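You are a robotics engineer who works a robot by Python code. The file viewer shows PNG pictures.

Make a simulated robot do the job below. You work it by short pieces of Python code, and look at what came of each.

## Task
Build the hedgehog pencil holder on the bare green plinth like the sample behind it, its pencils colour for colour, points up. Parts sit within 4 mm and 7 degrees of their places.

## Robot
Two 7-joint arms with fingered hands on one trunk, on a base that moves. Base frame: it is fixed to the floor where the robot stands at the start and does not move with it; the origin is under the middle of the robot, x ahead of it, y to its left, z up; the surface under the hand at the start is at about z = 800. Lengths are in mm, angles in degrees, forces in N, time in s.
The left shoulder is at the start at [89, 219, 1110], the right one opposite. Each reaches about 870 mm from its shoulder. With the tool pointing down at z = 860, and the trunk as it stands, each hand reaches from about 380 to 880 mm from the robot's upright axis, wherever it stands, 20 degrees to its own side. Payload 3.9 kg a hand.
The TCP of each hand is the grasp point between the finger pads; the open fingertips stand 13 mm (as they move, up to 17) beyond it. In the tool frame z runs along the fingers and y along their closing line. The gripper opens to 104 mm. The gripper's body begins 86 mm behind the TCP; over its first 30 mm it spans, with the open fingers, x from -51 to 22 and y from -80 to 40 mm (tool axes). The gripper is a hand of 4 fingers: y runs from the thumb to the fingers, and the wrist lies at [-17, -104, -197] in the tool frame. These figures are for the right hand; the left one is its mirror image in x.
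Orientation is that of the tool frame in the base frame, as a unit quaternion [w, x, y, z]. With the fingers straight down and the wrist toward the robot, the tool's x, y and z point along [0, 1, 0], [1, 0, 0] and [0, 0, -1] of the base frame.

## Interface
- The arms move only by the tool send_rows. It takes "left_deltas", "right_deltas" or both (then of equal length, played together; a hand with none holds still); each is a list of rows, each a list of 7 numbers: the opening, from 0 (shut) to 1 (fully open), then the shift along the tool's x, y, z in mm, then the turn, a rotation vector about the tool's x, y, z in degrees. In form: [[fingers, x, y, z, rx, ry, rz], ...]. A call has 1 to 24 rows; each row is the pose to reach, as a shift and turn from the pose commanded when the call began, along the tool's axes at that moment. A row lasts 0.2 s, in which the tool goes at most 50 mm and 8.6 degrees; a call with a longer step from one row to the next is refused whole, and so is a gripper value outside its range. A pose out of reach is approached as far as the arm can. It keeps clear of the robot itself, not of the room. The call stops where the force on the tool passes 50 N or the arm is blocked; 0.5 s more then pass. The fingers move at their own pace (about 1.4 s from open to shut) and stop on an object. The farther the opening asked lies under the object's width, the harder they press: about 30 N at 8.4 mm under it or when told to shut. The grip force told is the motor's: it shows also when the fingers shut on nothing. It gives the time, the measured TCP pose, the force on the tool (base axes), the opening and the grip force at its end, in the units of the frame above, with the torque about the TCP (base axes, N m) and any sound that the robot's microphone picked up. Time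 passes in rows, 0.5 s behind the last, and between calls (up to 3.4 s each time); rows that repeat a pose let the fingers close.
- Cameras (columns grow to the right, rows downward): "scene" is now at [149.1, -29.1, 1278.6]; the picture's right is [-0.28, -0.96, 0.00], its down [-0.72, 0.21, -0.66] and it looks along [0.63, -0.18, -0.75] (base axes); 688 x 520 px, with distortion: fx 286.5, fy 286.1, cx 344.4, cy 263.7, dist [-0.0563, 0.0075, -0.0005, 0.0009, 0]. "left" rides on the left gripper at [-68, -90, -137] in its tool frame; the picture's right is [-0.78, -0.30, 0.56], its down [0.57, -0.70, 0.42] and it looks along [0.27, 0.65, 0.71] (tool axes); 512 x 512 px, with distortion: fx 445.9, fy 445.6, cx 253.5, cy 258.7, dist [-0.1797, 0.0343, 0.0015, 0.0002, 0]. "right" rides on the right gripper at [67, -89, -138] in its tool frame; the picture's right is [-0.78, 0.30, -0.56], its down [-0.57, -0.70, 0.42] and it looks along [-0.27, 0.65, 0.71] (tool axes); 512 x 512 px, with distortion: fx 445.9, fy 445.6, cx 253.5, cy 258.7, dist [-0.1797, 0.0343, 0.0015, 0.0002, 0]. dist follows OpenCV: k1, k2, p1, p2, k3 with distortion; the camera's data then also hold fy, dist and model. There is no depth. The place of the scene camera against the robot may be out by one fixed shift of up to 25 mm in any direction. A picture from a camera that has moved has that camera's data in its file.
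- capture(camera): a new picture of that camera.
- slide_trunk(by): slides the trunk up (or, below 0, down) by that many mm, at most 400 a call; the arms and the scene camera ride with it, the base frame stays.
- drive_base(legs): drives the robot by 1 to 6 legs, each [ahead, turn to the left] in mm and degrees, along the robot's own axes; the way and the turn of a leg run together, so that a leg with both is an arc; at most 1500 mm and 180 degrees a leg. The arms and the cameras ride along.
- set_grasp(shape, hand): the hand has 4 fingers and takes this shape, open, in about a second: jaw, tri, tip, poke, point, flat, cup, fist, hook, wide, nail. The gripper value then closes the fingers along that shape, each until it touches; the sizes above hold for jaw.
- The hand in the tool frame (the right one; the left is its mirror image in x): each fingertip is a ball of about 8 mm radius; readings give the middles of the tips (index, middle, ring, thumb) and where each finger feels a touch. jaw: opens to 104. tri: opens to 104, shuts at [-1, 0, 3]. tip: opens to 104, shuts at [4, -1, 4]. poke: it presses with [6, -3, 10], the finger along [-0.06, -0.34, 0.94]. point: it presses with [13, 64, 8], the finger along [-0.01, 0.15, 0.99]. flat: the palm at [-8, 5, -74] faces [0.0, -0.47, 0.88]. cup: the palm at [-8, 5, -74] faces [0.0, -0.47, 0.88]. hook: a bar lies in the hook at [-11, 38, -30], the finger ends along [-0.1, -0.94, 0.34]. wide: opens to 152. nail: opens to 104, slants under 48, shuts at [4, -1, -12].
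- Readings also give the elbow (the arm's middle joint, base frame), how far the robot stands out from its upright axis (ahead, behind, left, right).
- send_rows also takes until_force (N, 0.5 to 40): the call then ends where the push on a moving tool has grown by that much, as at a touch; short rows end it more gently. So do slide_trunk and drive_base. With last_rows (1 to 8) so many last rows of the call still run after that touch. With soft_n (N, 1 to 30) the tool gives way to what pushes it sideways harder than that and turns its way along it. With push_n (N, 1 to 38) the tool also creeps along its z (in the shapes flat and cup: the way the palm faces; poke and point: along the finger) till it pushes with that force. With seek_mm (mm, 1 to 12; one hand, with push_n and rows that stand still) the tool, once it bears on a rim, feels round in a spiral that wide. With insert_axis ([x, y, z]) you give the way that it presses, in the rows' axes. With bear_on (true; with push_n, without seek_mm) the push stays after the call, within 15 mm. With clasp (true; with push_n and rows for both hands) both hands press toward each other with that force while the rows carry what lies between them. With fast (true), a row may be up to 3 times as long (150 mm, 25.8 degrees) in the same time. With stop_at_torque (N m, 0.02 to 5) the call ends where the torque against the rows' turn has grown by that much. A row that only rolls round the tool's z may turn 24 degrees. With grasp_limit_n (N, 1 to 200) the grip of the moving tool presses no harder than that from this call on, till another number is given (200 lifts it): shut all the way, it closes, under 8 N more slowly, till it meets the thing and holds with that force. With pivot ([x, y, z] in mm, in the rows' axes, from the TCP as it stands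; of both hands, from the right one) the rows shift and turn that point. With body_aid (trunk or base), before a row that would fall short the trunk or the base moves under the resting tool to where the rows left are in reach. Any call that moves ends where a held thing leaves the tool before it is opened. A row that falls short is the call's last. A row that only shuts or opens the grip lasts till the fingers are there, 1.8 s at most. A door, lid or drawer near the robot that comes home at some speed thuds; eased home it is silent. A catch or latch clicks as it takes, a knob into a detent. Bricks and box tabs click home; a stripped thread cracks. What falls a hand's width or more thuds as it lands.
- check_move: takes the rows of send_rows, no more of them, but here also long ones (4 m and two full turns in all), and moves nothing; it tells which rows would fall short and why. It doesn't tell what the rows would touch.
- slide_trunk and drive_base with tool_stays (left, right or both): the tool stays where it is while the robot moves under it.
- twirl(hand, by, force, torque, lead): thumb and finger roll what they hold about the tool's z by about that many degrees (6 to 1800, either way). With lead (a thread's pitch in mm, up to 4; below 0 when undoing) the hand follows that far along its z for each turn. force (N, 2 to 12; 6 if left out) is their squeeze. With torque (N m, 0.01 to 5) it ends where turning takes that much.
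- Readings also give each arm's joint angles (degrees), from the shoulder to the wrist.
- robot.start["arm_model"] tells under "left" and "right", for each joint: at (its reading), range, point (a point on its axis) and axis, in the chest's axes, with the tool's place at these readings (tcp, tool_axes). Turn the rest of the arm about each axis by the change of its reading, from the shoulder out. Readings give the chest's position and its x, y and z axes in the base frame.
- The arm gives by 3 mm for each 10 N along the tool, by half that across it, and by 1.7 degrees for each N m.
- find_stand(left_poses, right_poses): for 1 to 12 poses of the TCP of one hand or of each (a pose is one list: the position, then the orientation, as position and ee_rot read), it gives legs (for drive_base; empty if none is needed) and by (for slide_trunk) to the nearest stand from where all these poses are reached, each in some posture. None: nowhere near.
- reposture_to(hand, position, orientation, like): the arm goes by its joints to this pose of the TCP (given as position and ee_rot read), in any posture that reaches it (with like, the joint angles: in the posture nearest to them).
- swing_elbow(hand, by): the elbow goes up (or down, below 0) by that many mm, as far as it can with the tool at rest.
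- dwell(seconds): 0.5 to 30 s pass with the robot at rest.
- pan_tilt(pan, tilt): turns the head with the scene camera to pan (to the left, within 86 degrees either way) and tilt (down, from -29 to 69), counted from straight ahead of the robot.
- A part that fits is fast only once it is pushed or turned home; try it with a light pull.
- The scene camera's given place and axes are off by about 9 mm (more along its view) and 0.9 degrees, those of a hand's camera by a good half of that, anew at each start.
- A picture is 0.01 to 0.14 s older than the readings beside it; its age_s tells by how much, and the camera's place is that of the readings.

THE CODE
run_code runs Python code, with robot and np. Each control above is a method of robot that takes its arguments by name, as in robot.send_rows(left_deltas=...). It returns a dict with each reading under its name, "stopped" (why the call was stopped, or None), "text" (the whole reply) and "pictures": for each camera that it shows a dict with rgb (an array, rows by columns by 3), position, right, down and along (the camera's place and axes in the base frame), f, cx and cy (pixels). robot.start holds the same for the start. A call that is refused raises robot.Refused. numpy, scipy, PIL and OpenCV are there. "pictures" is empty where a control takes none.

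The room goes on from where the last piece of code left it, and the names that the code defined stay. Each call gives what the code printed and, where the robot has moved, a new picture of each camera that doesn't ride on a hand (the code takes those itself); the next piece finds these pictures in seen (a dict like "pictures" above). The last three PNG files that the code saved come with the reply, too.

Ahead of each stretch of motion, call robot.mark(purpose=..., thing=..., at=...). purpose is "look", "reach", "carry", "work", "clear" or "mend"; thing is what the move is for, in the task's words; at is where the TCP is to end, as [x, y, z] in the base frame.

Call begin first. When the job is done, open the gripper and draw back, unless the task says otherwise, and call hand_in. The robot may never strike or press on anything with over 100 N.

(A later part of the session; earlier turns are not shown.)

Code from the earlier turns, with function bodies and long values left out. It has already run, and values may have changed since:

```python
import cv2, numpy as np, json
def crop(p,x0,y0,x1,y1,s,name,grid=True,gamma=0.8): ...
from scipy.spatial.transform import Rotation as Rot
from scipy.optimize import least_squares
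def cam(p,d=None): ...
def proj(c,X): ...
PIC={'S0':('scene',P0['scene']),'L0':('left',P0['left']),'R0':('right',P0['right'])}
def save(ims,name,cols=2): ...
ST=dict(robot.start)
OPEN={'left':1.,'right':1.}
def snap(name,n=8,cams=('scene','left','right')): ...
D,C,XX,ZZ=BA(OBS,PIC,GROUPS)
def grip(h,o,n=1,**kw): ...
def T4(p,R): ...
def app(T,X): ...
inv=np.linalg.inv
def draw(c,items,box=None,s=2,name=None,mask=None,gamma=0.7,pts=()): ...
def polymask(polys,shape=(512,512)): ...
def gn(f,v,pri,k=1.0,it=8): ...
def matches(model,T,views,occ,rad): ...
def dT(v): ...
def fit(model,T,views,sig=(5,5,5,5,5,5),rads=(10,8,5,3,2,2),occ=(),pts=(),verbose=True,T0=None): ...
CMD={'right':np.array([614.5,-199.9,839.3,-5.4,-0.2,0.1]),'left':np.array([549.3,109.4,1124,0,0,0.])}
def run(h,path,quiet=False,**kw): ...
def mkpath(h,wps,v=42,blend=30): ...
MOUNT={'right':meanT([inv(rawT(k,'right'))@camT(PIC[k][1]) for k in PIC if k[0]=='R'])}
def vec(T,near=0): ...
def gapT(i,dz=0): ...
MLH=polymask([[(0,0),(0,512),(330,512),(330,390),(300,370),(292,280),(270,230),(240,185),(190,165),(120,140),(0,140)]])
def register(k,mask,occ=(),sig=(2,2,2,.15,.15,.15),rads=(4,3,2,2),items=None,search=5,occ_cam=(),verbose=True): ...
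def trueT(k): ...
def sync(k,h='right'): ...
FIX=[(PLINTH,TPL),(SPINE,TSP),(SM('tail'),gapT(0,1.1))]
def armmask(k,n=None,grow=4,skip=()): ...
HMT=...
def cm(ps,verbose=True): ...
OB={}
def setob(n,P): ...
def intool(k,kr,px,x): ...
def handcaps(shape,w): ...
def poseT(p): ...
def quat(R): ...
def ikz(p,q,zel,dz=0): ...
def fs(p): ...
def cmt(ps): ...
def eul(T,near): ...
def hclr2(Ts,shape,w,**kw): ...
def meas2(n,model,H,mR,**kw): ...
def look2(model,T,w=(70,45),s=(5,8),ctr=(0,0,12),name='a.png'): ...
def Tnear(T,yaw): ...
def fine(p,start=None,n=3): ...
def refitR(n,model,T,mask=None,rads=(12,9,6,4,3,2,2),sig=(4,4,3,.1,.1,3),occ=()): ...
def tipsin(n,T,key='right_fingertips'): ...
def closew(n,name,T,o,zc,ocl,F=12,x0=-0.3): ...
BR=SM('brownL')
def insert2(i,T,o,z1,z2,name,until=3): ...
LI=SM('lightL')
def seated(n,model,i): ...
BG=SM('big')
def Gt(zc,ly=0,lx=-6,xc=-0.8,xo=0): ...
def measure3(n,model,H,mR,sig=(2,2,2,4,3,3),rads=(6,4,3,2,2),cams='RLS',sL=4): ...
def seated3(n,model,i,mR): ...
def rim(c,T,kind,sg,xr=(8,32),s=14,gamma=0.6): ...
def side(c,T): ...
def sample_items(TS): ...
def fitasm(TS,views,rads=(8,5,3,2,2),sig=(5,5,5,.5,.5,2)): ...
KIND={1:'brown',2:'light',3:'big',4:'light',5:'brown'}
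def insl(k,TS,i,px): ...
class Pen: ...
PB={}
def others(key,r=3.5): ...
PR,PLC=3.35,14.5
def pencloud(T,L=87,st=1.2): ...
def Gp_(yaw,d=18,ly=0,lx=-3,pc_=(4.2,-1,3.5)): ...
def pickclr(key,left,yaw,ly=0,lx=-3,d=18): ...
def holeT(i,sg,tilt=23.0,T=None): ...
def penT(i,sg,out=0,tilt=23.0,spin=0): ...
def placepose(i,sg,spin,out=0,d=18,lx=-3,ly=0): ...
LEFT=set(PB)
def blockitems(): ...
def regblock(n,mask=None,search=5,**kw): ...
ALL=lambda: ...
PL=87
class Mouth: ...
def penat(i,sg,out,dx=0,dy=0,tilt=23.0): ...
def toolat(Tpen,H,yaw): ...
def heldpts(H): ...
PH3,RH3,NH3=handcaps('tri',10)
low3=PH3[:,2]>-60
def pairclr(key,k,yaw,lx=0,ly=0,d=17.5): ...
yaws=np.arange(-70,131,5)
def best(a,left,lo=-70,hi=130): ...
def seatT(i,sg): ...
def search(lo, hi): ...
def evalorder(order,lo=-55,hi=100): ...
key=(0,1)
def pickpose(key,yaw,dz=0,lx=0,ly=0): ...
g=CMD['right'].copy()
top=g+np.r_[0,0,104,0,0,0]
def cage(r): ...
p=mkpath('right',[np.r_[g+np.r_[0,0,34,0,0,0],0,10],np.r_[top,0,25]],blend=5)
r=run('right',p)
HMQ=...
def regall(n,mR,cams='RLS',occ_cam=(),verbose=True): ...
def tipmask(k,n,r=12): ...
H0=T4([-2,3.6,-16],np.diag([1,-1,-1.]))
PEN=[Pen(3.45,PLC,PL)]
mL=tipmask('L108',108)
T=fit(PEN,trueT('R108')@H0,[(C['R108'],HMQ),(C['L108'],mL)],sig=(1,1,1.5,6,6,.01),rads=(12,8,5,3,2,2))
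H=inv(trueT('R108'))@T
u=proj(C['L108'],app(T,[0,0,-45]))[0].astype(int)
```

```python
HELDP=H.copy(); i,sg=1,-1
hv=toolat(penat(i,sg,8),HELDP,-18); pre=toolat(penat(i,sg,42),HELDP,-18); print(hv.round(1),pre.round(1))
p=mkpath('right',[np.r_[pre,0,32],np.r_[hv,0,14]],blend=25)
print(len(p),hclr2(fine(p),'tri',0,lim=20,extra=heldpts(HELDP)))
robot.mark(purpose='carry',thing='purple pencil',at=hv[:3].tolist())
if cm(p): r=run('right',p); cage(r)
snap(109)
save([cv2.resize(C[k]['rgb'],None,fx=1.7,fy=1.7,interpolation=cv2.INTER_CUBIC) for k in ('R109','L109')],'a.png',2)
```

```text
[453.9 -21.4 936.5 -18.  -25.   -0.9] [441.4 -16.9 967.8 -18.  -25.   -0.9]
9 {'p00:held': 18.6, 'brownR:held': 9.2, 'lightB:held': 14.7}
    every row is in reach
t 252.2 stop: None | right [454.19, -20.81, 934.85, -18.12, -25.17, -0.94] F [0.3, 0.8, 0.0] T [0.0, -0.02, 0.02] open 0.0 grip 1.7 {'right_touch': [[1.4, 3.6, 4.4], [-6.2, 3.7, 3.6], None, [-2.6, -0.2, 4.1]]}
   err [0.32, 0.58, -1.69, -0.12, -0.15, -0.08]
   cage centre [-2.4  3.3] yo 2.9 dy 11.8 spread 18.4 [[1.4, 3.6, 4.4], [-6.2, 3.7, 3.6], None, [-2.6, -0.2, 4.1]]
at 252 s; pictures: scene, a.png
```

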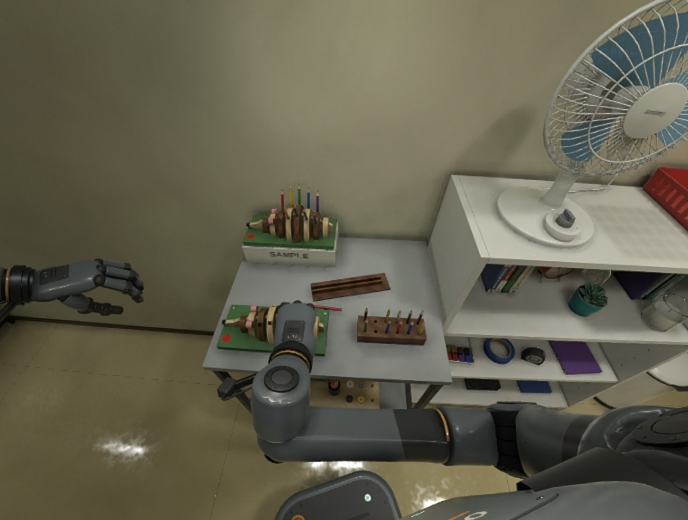

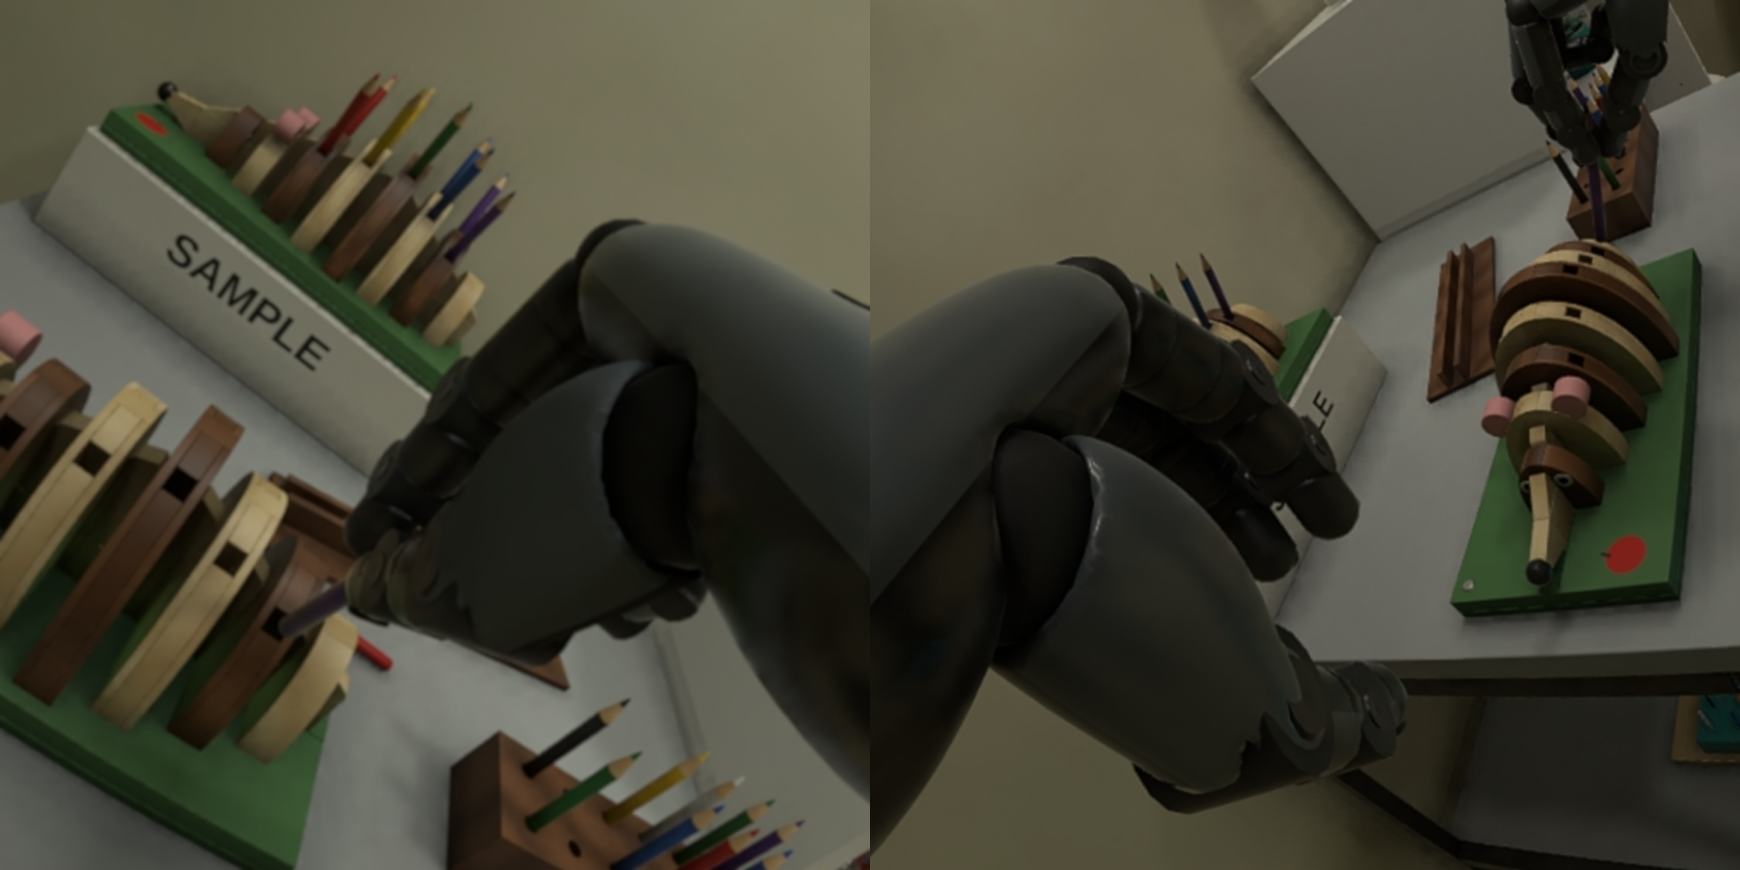

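```python
PLACED={}
SLM={1:BR,2:LI,3:BG,4:LI,5:BR}
print(type(BR),type(BR[0]))
def placeditems(): return [([Pen(3.45,PLC,PL,end=False,zmin=-55)],T) for T in PLACED.values()]
def mouths(): return [([Mouth(KIND[j],s) for s in (-1,1) if (j,s) not in PLACED],gapT(j,1.2)) for j in range(1,6) if not((j,1) in PLACED and (j,-1) in PLACED)]
def local(k,i,sg,mask,Tp_):
    "shifts camera k across its view so that this slice and its mouth fit"
    c_=C[k]; S=gapT(i,1.2); occ=[it for it in FIX if np.linalg.norm(it[1][:3,3]-S[:3,3])>2]+[(PEN,Tp_)]+placeditems(); M0=holeT(i,sg)[:3,3]; v=np.zeros(2)
    def mk(v): d=dict(c_); d['t']=c_['t']+c_['R'][:,:2]@v; return d
    for rad in (2.5,2,1.5):
        cc=mk(v); Ms=[]
        for m,wt in ((list(SLM[i]),1.),([Mouth(KIND[i],sg)],2.)):
            for _,X,q,nr,w in matches(m,S,[(cc,mask)],occ,rad):
                W=app(S,X); Ms.append((W,q,nr,w*wt*np.exp(-(np.linalg.norm(W-M0,axis=1)/22)**2)))
        if not Ms: print('local',k,'nothing'); return
        W,q,nr,w=[np.concatenate([m[j] for m in Ms]) for j in range(4)]
        v,Hh=gn(lambda v:np.sum((proj(mk(v),W)-q)*nr,1)*w/0.6,v,lambda v:v/0.5,1.0)
    C[k]=mk(v); return v
def measpen(n,i,sg,Hp,sig=(.6,.6,1,2,2,.01),mR=None,show=True):
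    mR=HMQ if mR is None else mR; R_,L_='R%s'%n,'L%s'%n
    for k in (R_,L_): C[k]=cam(PIC[k][1],D[PIC[k][0]])
    Hc=inv(MOUNT['right']@dT(D['right']))@Hp
    register(R_,mR,items=FIX+blockitems(),occ=placeditems(),occ_cam=[(PEN,Hc)],search=4,sig=(3,3,3,.2,.2,.2))
    T0=trueT(R_)@Hp; mL=tipmask(L_,n)|MLH
    register(L_,mL|armmask(L_,grow=1),items=FIX,occ=placeditems()+[(PEN,T0)],search=3)
    a=local(R_,i,sg,mR,T0); b=local(L_,i,sg,mL,T0); T0=trueT(R_)@Hp
    measpen.views=[(C[R_],mR),(C[L_],mL)]
    T=fit(PEN,T0,measpen.views,sig=sig,rads=(5,3,2,2),occ=FIX+placeditems())
    E=inv(holeT(i,sg))@T; H=inv(trueT(R_))@T
    print('local',np.round(a,2),None if b is None else np.round(b,2),'| END in hole',app(E,[0,0,-PL]).round(2).tolist(),'tilt',np.degrees(E[:2,2]).round(1).tolist(),'| held point',H[:3,3].round(1).tolist(),'end',app(H,[0,0,-PL]).round(1).tolist())
    if show:
        ims=[]
        for (c_,m),w,s in zip(measpen.views,(32,24),(14,19)):
            u=proj(c_,app(holeT(i,sg),[0,0,10]))[0].astype(int)
            ims.append(draw(c_,[(PEN,T),([Mouth(KIND[i],sg)],gapT(i,1.2)),(SLM[i],gapT(i,1.2))],(u[0]-w,u[1]-w,u[0]+w,u[1]+w),s,None,m,gamma=0.5))
        save(ims,'a.png',2)
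    return T,H
T,H=measpen(109,1,-1,HELDP)
```

```text
<class 'list'> <class 'Prism'>
reg R109 [2.82, 3.18, -0.64, 0.27, -0.31, 0.17] n 1450 med 0.31
reg L109 [-0.46, -0.13, -1.5, 0.12, 0.07, 0.03] n 1066 med 0.21
fit [448.41, -23.28, 951.13, 72.22, -22.61, 0.59] n [48, 77] med px 0.26 sd [0.53, 0.48, 0.63, 0.44, 0.44, 0.01]
local [-0.2  0.5] [0.3 0.2] | END in hole [-2.79, -1.65, 7.1] tilt [0.4, -0.3] | held point [-1.6, 4.5, -16.6] end [-1.5, 0.5, 70.3]
at 252 s; pictures: a.png
```

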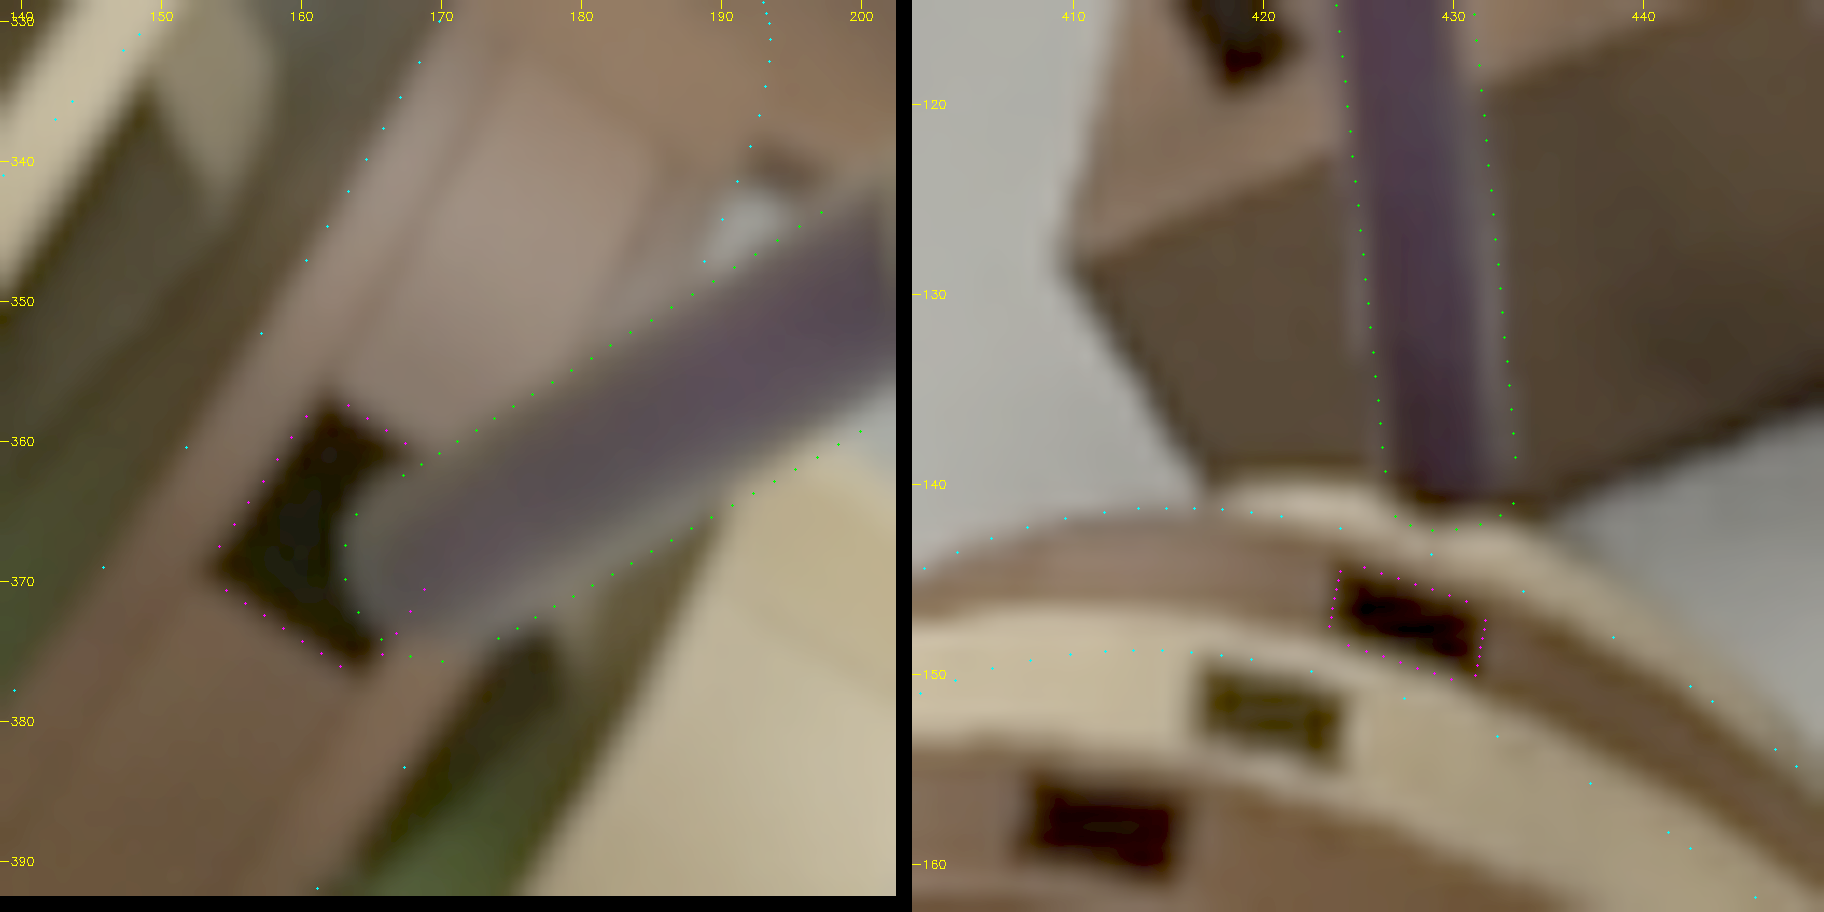

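```python
def shiftto(T,i,sg,out,dx=0,dy=0,tiltfix=True,tilt=23.0):
    "commanded pose that brings the held pencil (now at T) onto the hole's axis, its end out mm above the mouth"
    G=penat(i,sg,out,dx,dy,tilt); a,b=T[:3,2],G[:3,2]; R=Rot.from_rotvec(np.cross(a,b)).as_matrix() if tiltfix else np.eye(3)
    e0=app(T,[0,0,-PL]); e1=app(G,[0,0,-PL]); M=T4(e1-R@e0,R); c_=CMD['right']; return vec(M@poseT(c_),c_[3])
t=shiftto(T,1,-1,3.5,tiltfix=False); print((t-CMD['right']).round(2))
r=run('right',mkpath('right',[np.r_[t,0,4]]),until_force=2); cage(r)
snap(110,cams=('right','left'))
T,H=measpen(110,1,-1,H)
```

```text
[ 4.3  0.2 -2.2  0.   0.   0. ]
t 252.9 stop: None | right [458.41, -20.4, 931.05, -18.18, -25.18, -0.92] F [-1.3, 0.4, 0.0] T [-0.02, 0.0, -0.02] open 0.0 grip 1.4 {'right_touch': [[1.5, 4.7, 4.4], [-5.5, 4.9, 3.5], None, [-2.1, 0.2, 4.3]]}
   err [0.23, 0.8, -3.26, -0.18, -0.16, -0.06]
   cage centre [-2.   3.8] yo 2.5 dy 11.8 spread 18.4 [[1.5, 4.7, 4.4], [-5.5, 4.9, 3.5], None, [-2.1, 0.2, 4.3]]
reg R110 [3.27, 2.2, -0.99, 0.28, -0.31, 0.11] n 1475 med 0.33
reg L110 [-0.43, -0.21, -1.53, 0.12, 0.08, 0.04] n 1063 med 0.20
fit [452.89, -22.73, 948.78, 72.21, -22.56, 0.58] n [48, 77] med px 0.33 sd [0.53, 0.48, 0.67, 0.45, 0.45, 0.01]
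local [-0.2  0.4] [0.4 0. ] | END in hole [-0.09, 0.4, 3.36] tilt [0.4, -0.3] | held point [-1.7, 4.6, -16.8] end [-1.6, 0.6, 70.1]
at 253 s; pictures: scene, a.png
```

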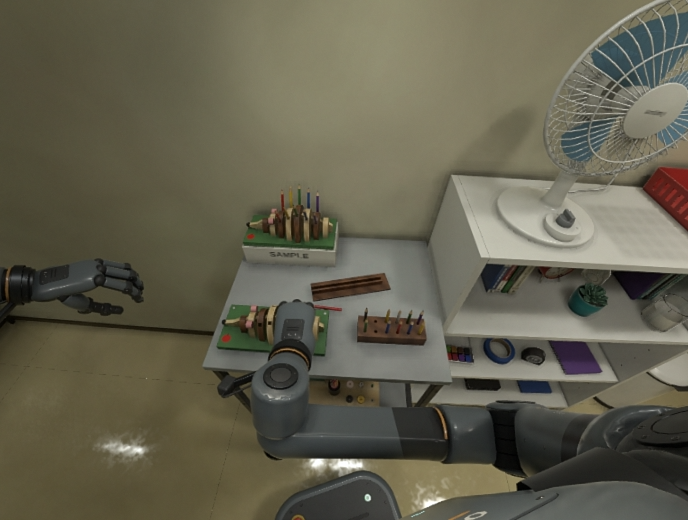

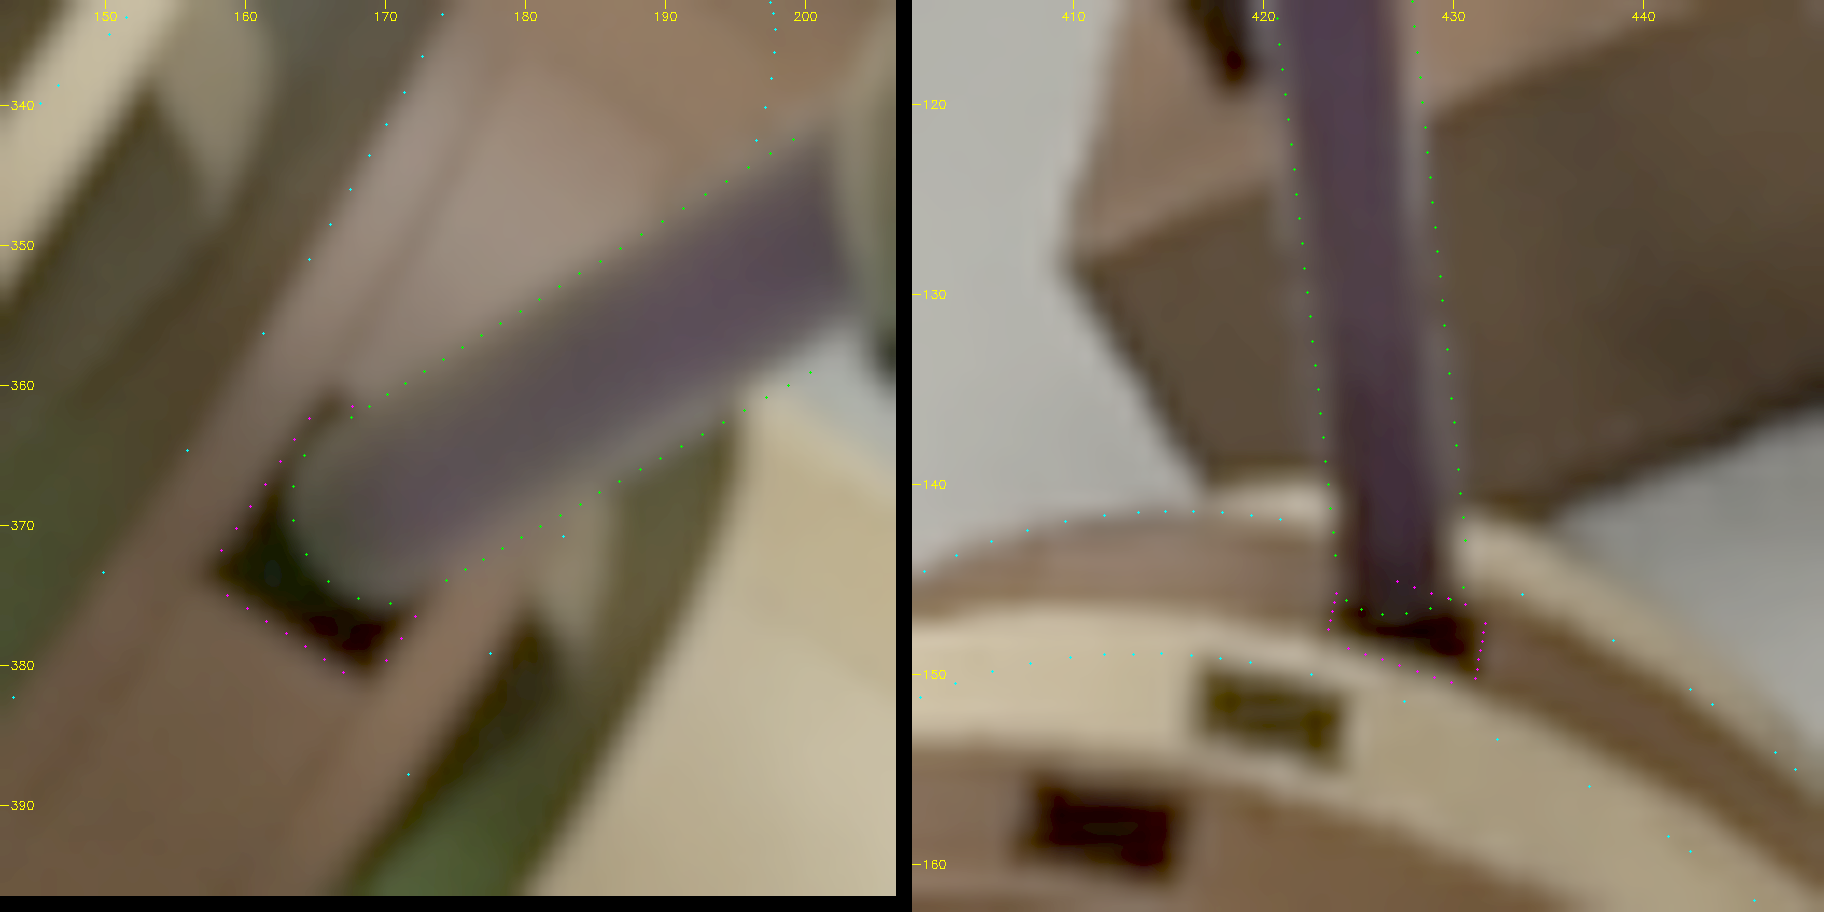

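```python
robot.mark(purpose='work',thing='purple pencil into its hole',at=shiftto(T,1,-1,-7,tiltfix=False)[:3].tolist())
p=[np.r_[shiftto(T,1,-1,z,tiltfix=False),0] for z in (2.5,1,-1,-3,-5,-7)]
r=run('right',p,until_force=2.5); cage(r)
snap(111,cams=('right','left'))
T,H=measpen(111,1,-1,H)
```

```text
t 254.5 stop: None | right [461.34, -23.92, 922.26, -18.19, -25.12, -0.87] F [-0.2, 0.9, -1.3] T [0.01, 0.01, 0.01] open 0.0 grip 1.9 {'right_touch': [[0.9, 4.0, 3.9], [-5.8, 4.1, 4.7], None, [-1.9, 0.5, 3.9]]}
   err [-0.58, -0.94, -2.55, -0.19, -0.11, -0.01]
   cage centre [-2.5  3.9] yo 2.3 dy 11.8 spread 18.4 [[0.9, 4.0, 3.9], [-5.8, 4.1, 4.7], None, [-1.9, 0.5, 3.9]]
reg R111 [2.03, 1.59, -1.18, 0.31, -0.31, 0.09] n 1334 med 0.31
reg L111 [-0.44, -0.13, -1.58, 0.12, 0.08, 0.04] n 1059 med 0.21
fit [456.5, -25.08, 939.77, 72.24, -22.6, 0.52] n [33, 63] med px 0.37 sd [0.55, 0.51, 1.0, 0.56, 0.53, 0.01]
local [-0.1  0.5] [ 0.4 -0.1] | END in hole [0.32, -0.48, -6.58] tilt [0.4, -0.4] | held point [-1.7, 4.8, -16.8] end [-1.6, 0.8, 70.1]
at 254 s; pictures: scene, a.png
```

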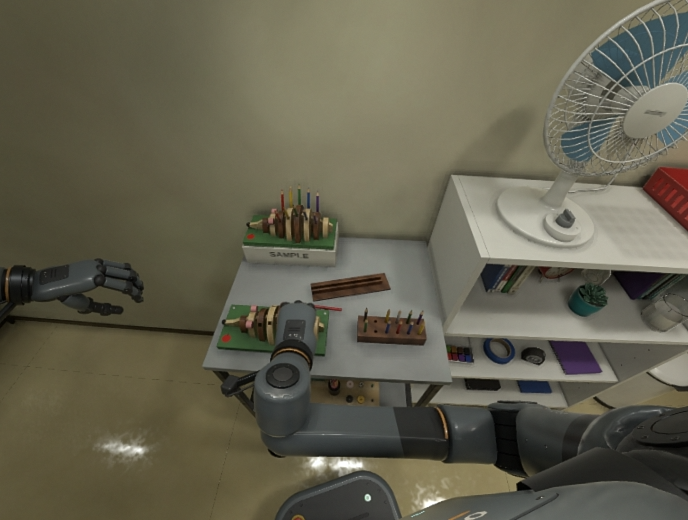

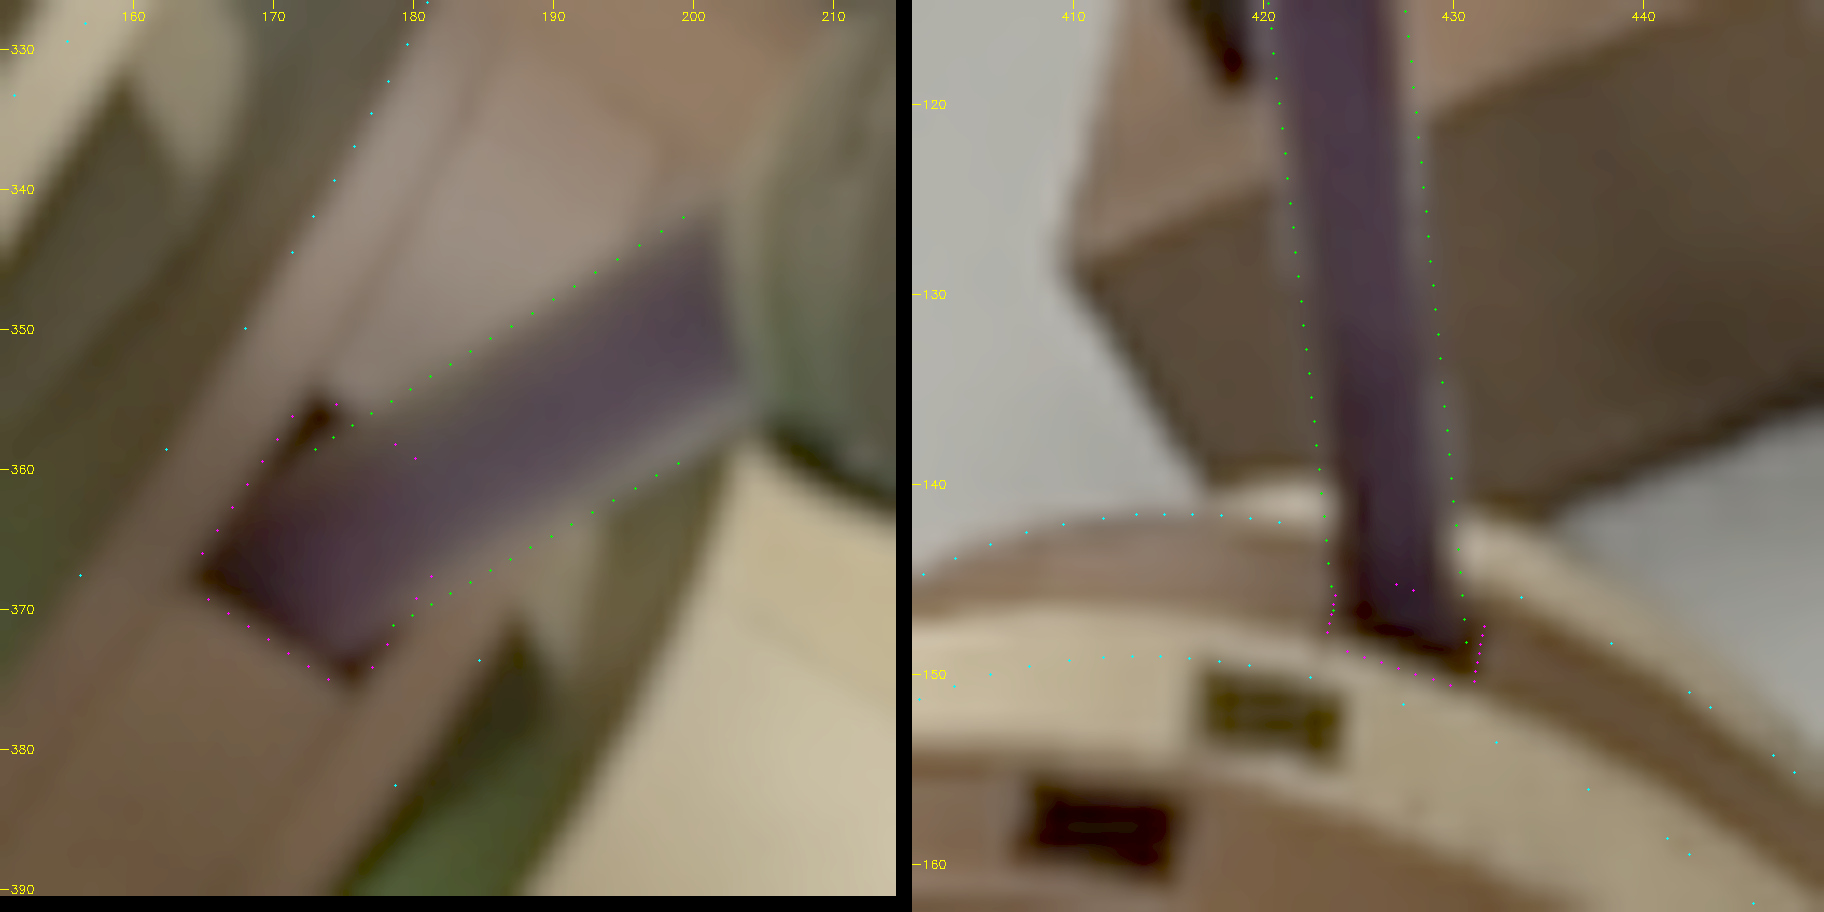

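```python
ax=holeT(1,-1)[:3,2]; c_=CMD['right'].copy()
p=[np.r_[c_+np.r_[-ax*d,0,0,0],0] for d in (3,7,11,14,16,18,19.5)]
robot.mark(purpose='work',thing='purple pencil into its hole',at=p[-1][:3].tolist())
r=run('right',p,until_force=2.5); cage(r); print('went',((c_[:3]-CMD['right'][:3])@ax).round(1))
snap(112,cams=('right','left'))
T,H=measpen(112,1,-1,H)
save([draw(C['R112'],[(PEN,T)],(160,280,280,400),7,None,None,gamma=0.6),draw(C['L112'],[(PEN,T)],(385,50,465,160),8,None,None,gamma=0.5)],'a.png',2)
```

```text
t 256.1 stop: None | right [470.48, -25.64, 905.17, -18.07, -25.17, -0.95] F [-1.7, 0.6, 1.4] T [-0.01, 0.0, 0.02] open 0.0 grip 1.5 {'right_touch': [[1.3, 4.1, 3.6], [-6.2, 3.6, 3.8], None, [-2.5, 0.1, 3.6]]}
   err [1.39, -0.06, -1.69, -0.07, -0.15, -0.1]
   cage centre [-2.4  3.6] yo 2.1 dy 11.3 spread 18.6 [[1.3, 4.1, 3.6], [-6.2, 3.6, 3.8], None, [-2.5, 0.1, 3.6]]
went 19.5
reg R112 [2.75, 2.32, -2.44, 0.22, -0.32, 0.15] n 1309 med 0.38
reg L112 [-0.49, -0.08, -1.47, 0.12, 0.08, 0.04] n 1062 med 0.21
fit [463.84, -27.06, 922.86, 72.16, -22.73, 0.84] n [9, 36] med px 0.36 sd [0.57, 0.55, 1.0, 0.75, 0.69, 0.01]
local [-0.1  0.6] [ 0.4 -0.2] | END in hole [0.9, -0.32, -25.1] tilt [0.3, -0.0] | held point [-1.8, 4.8, -16.8] end [-2.1, 1.1, 70.1]
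at 256 s; pictures: scene, a.png
```

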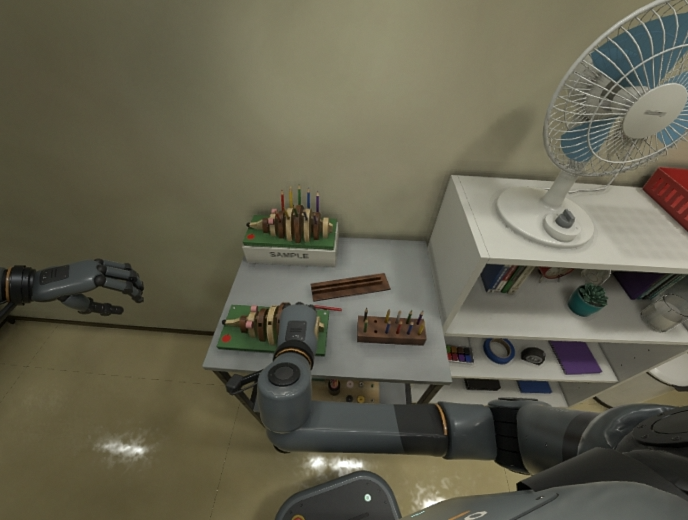

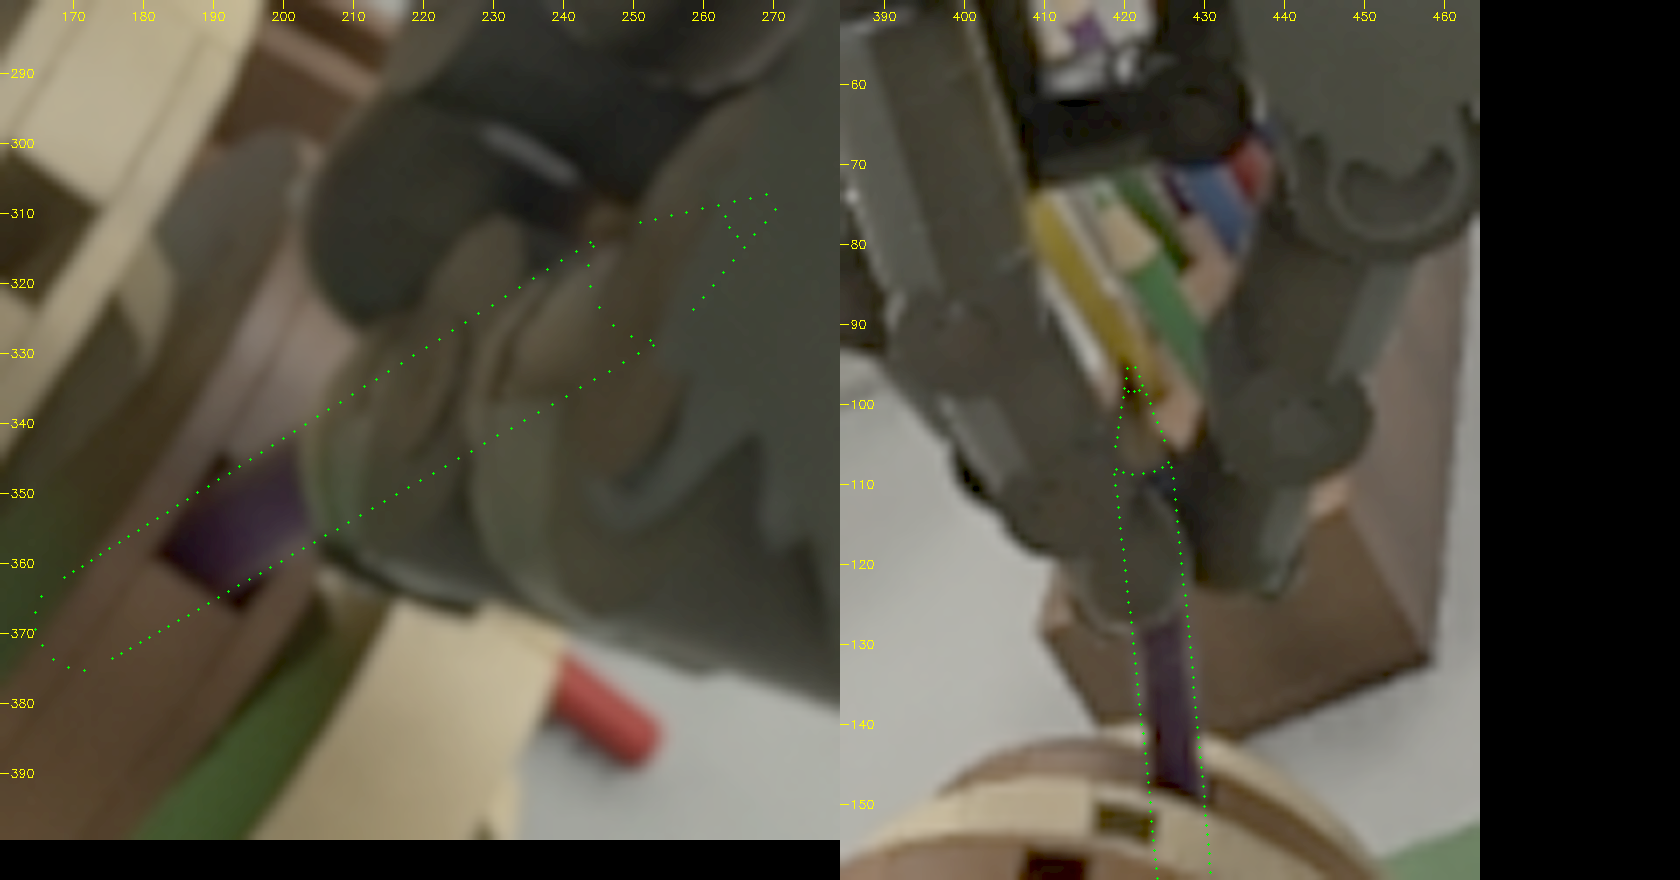

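```python
def pairclr(key,k,yaw,lx=0,ly=0,d=19):
    T=PB[key][1]@Gp_(yaw,d,ly,lx,(-1.8,2.2,3.6)); W=app(T,PH3[low3]); P0=PB[k][1][:3,3]
    rr=np.hypot(*(W[:,:2]-P0[:2]).T); h=P0[2]-W[:,2]; zz=np.linspace(0,30,31); rad=np.minimum(3.5,3.5*zz/PLC)
    dd=np.sqrt(np.maximum(rr[:,None]-rad[None],0)**2+np.maximum(zz[None]-h[:,None],0)**2).min(1)-RH3[low3]; j=dd.argmin(); return dd[j],NH3[low3][j]
PH3,RH3,NH3=handcaps('tri',12); low3=PH3[:,2]>-60
keys=sorted(LEFT); CL={(a,b):np.array([pairclr(a,b,y)[0] for y in yaws]) for a in keys for b in keys if a!=b and abs(a[1]-b[1])<=2}
need=[k for k in keys if k not in((1,0),(1,3))]
for lo,hi in ((-55,40),(-55,70),(-65,70)): print(lo,hi,search(lo,hi))
evalorder([(1,2),(0,2),(0,0),(1,5),(0,5),(1,4),(0,4),(0,3)],-70,100)
```

```text
-55 40 (np.float64(3.5), np.float64(42.5821618790757), (((1, 5), 'purple', -50, 3.6), ((0, 0), 'green', 40, 3.9), ((0, 5), 'yellow', -40, 11.1), ((1, 2), 'yellow', 35, 3.5), ((1, 4), 'green', -50, 3.6), ((0, 2), 'blue', 5, 13.8), ((0, 4), 'blue', -40, 11.1), ((0, 3), 'red', 40, 3.9)))
-55 70 (np.float64(3.5), np.float64(50.73454787879174), (((0, 0), 'green', 70, 10.5), ((1, 2), 'yellow', 35, 3.5), ((1, 5), 'purple', -50, 3.6), ((0, 2), 'blue', 5, 13.8), ((0, 5), 'yellow', -40, 11.1), ((1, 4), 'green', -50, 3.6), ((0, 4), 'blue', -40, 11.1), ((0, 3), 'red', 70, 10.5)))
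-65 70 (np.float64(3.5), np.float64(50.73454787879174), (((0, 0), 'green', 70, 10.5), ((1, 2), 'yellow', 35, 3.5), ((1, 5), 'purple', -50, 3.6), ((0, 2), 'blue', 5, 13.8), ((0, 5), 'yellow', -40, 11.1), ((1, 4), 'green', -50, 3.6), ((0, 4), 'blue', -40, 11.1), ((0, 3), 'red', 70, 10.5)))
(1, 2) yellow [(20, 3.4), (35, 3.5), (40, 3.4)]
(0, 2) blue [(-30, 3.1), (-25, 4.4), (-20, 5.8), (-15, 7.5), (-10, 9.4), (-5, 11.3), (0, 13.4), (5, 13.8), (10, 12.4), (15, 11.0), (20, 9.6), (25, 8.2), (30, 6.8), (35, 5.1), (40, 3.4)]
(0, 0) green [(40, 3.9), (45, 5.1), (50, 6.0), (55, 7.1), (60, 8.2), (65, 9.3), (70, 10.5), (75, 11.8), (80, 13.0), (85, 13.7), (90, 14.6), (95, 15.5), (100, 14.1)]
(1, 5) purple [(-70, 3.1), (-65, 3.3), (-50, 3.6)]
(0, 5) yellow [(-70, 3.1), (-65, 4.5), (-60, 5.9), (-55, 7.3), (-50, 8.7), (-45, 10.1), (-40, 11.1), (-35, 9.0), (-30, 7.0), (-25, 5.2), (-20, 3.6)]
(1, 4) green [(-70, 3.1), (-65, 3.3), (-50, 3.6)]
(0, 4) blue [(-70, 3.1), (-65, 4.5), (-60, 5.9), (-55, 7.3), (-50, 8.7), (-45, 10.1), (-40, 11.1), (-35, 9.0), (-30, 7.0), (-25, 5.2), (-20, 3.6)]
(0, 3) red [(40, 3.9), (45, 5.1), (50, 6.0), (55, 7.1), (60, 8.2), (65, 9.3), (70, 10.5), (75, 11.8), (80, 13.0), (85, 13.7), (90, 14.6), (95, 15.5), (100, 14.1)]
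at 256 s; pictures: none, as the robot has not moved
```

```python
PCT=(-1.8,2.2,3.6)
def release_and_go(i,sg,name,key,yw,nxt,via=()):
    ax=holeT(i,sg)[:3,2]; c_=CMD['right'].copy(); out=c_+np.r_[ax*44,0,0,0]; h0=pickpose(key,yw,33)
    PLACED[(i,sg)]=seatT(i,sg); setob('n%d%+d'%(i,sg),pencloud(seatT(i,sg),60))
    wps=[np.r_[c_+np.r_[ax*14,0,0,0],0.1,9],np.r_[out,0.1,25]]+[np.r_[v,0.1] for v in via]+[np.r_[h0+np.r_[0,0,34,0,0,0],0.1],np.r_[h0,0.1,20]]
    OPEN['right']=0.1; p=mkpath('right',wps,blend=[3,10]+[25]*(len(via)+1))
    print(len(p),hclr2(fine(p)[12:],'tri',12,lim=12))
    if not cm(p[::1 if len(p)<=24 else 2]): return
    robot.mark(purpose='clear',thing=name,at=out[:3].tolist())
    grip('right',0.1)
    robot.mark(purpose='reach',thing=nxt,at=h0[:3].tolist())
    r=run('right',p); print(ST['right_fingertips']); return r
def hover(n,key,yw):
    snap(n); regblock(n,HMT); k='R%s'%n
    print(vec(trueT(k),yw).round(2),CMD['right'].round(2))
    kk='L%s'%n; register(kk,armmask(kk,grow=1)|MLH,items=FIX,search=2,occ=placeditems())
    save([draw(C[k],blockitems(),(60,220,350,510),3,None,HMT,gamma=0.6),draw(C[kk],placeditems(),(340,60,485,205),6,None,None,gamma=0.6)],'a.png',2)
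key=(0,0); yw=50
r=release_and_go(1,-1,'purple pencil',key,yw,'green pencil')
if r: hover(113,key,yw)
```

```text
14 {}
    every row is in reach
t 257.1 stop: None | right [470.12, -26.35, 904.5, -18.13, -25.17, -0.88] F [0.8, 0.6, -0.5] T [0.0, 0.04, 0.0] open 10.1 grip 0.1 {'right_mean force': [-0.72, 0.15, 0.26]}
[[8.5, 13.5, 4.4], [-11.0, 13.7, 4.0], [-30.5, -6.3, -54.3], [-0.1, -14.4, 2.6]]
t 260.3 stop: None | right [451.29, -173.32, 907.92, 49.73, -0.34, -0.14] F [0.1, -0.2, -0.4] T [-0.01, 0.0, 0.0] open 10.1 grip 0.2 {}
   err [0.92, 1.79, -3.29, -0.27, -0.34, -0.14]
[[8.5, 13.5, 4.4], [-11.0, 13.7, 4.0], [-30.5, -6.3, -54.3], [-0.1, -14.4, 2.6]]
reg R113 [1.89, 0.54, -3.33, 0.02, -0.03, -0.01] n 396 med 0.33
[ 450.6 -175.3  911.1   49.8   -0.3   -0.1] [ 450.4 -175.1  911.2   50.     0.     0. ]
reg L113 [-0.33, -0.14, -1.51, 0.12, 0.07, 0.03] n 1059 med 0.21
at 260 s; pictures: scene, a.png
```

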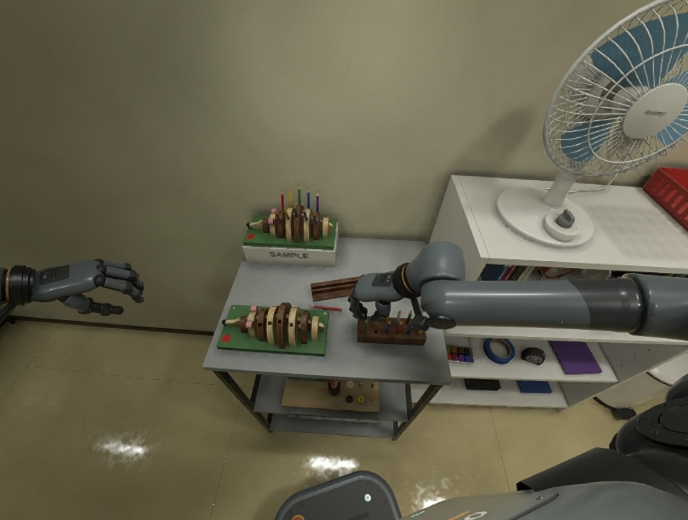

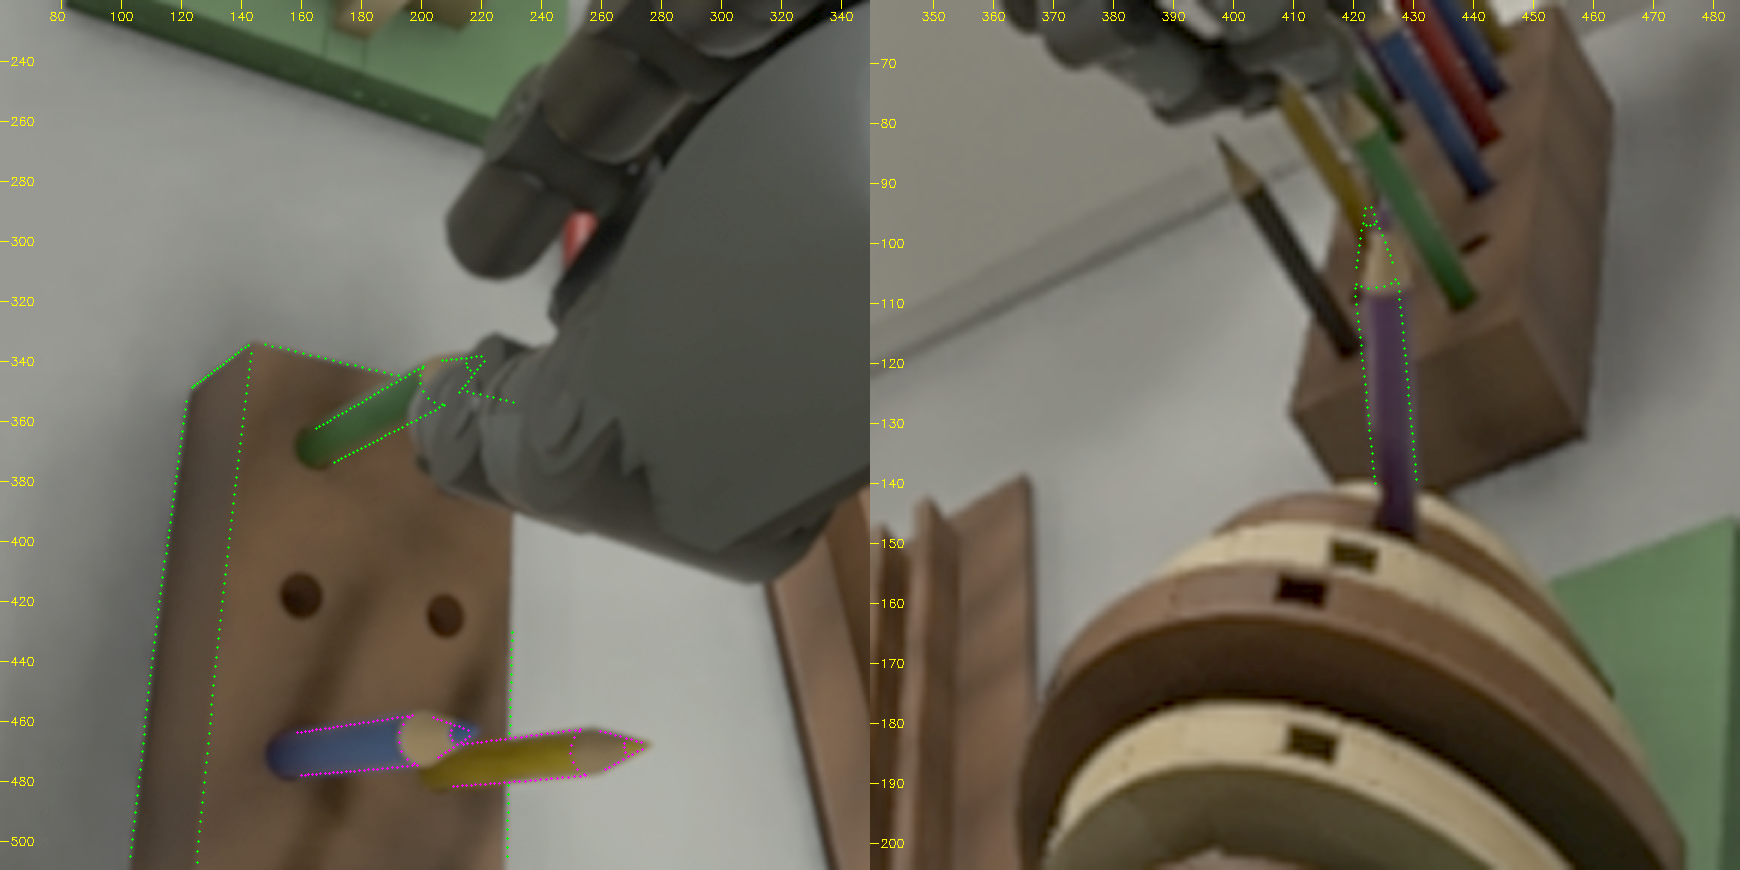

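```python
def pick(n,key,yw,name):
    sync('R%s'%n); g=pickpose(key,yw)
    p=mkpath('right',[np.r_[pickpose(key,yw,24),0.1,10],np.r_[g,0.1,9]],blend=4)
    print(len(p),hclr2(fine(p),'tri',12,lim=5))
    robot.mark(purpose='reach',thing=name,at=g[:3].tolist())
    r=run('right',p,until_force=3)
    if r['stopped']: return None
    r=grip('right',0.0,grasp_limit_n=2); cage(r); return r
r=pick(113,key,yw,'green pencil')
snap(114,cams=('right',)); regblock(114,HMQ); print('pencil point in tool',app(inv(trueT('R114')),PB[key][1][:3,3]).round(2))
draw(C['R114'],blockitems(),(140,270,290,420),6,'a.png',HMQ,gamma=0.6);
```

```text
sync [0.21, -0.19, -0.11, -0.24, -0.34, -0.13]
4 {'p00:midtip': 3.4, 'p00:idxtip': 4.3, 'p00:thumbtip': 4.5}
t 262.0 stop: None | right [450.42, -175.37, 875.63, 50.16, 0.28, 0.03] F [0.7, 0.6, -0.3] T [0.01, -0.01, 0.0] open 10.1 grip 0.0 {}
   err [0.05, -0.26, -2.58, 0.16, 0.28, 0.03]
t 262.9 stop: None | right [450.09, -175.18, 875.99, 50.16, 0.27, 0.0] F [0.0, 0.2, 0.4] T [0.02, 0.0, 0.02] open 0.0 grip 2.3 {'right_mean force': [0.04, 0.17, -0.01], 'right_touch': [[1.6, 3.7, 3.8], [-5.7, 4.9, 3.4], None, [-0.8, 0.2, 2.2]]}
[[7.4, 6.2, 5.1], [-10.9, 9.1, 4.1], [-30.5, -6.3, -54.3], [-0.2, -6.8, 3.4]]
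   cage centre [-2.1  3.6] yo 4.1 dy 14.4 spread 18.3 [[1.6, 3.7, 3.8], [-5.7, 4.9, 3.4], None, [-0.8, 0.2, 2.2]]
reg R114 [2.06, -1.34, -1.74, 0.01, -0.04, -0.02] n 330 med 0.31
pencil point in tool [ -1.7   1.9 -14.7]
at 263 s; pictures: scene, a.png
```

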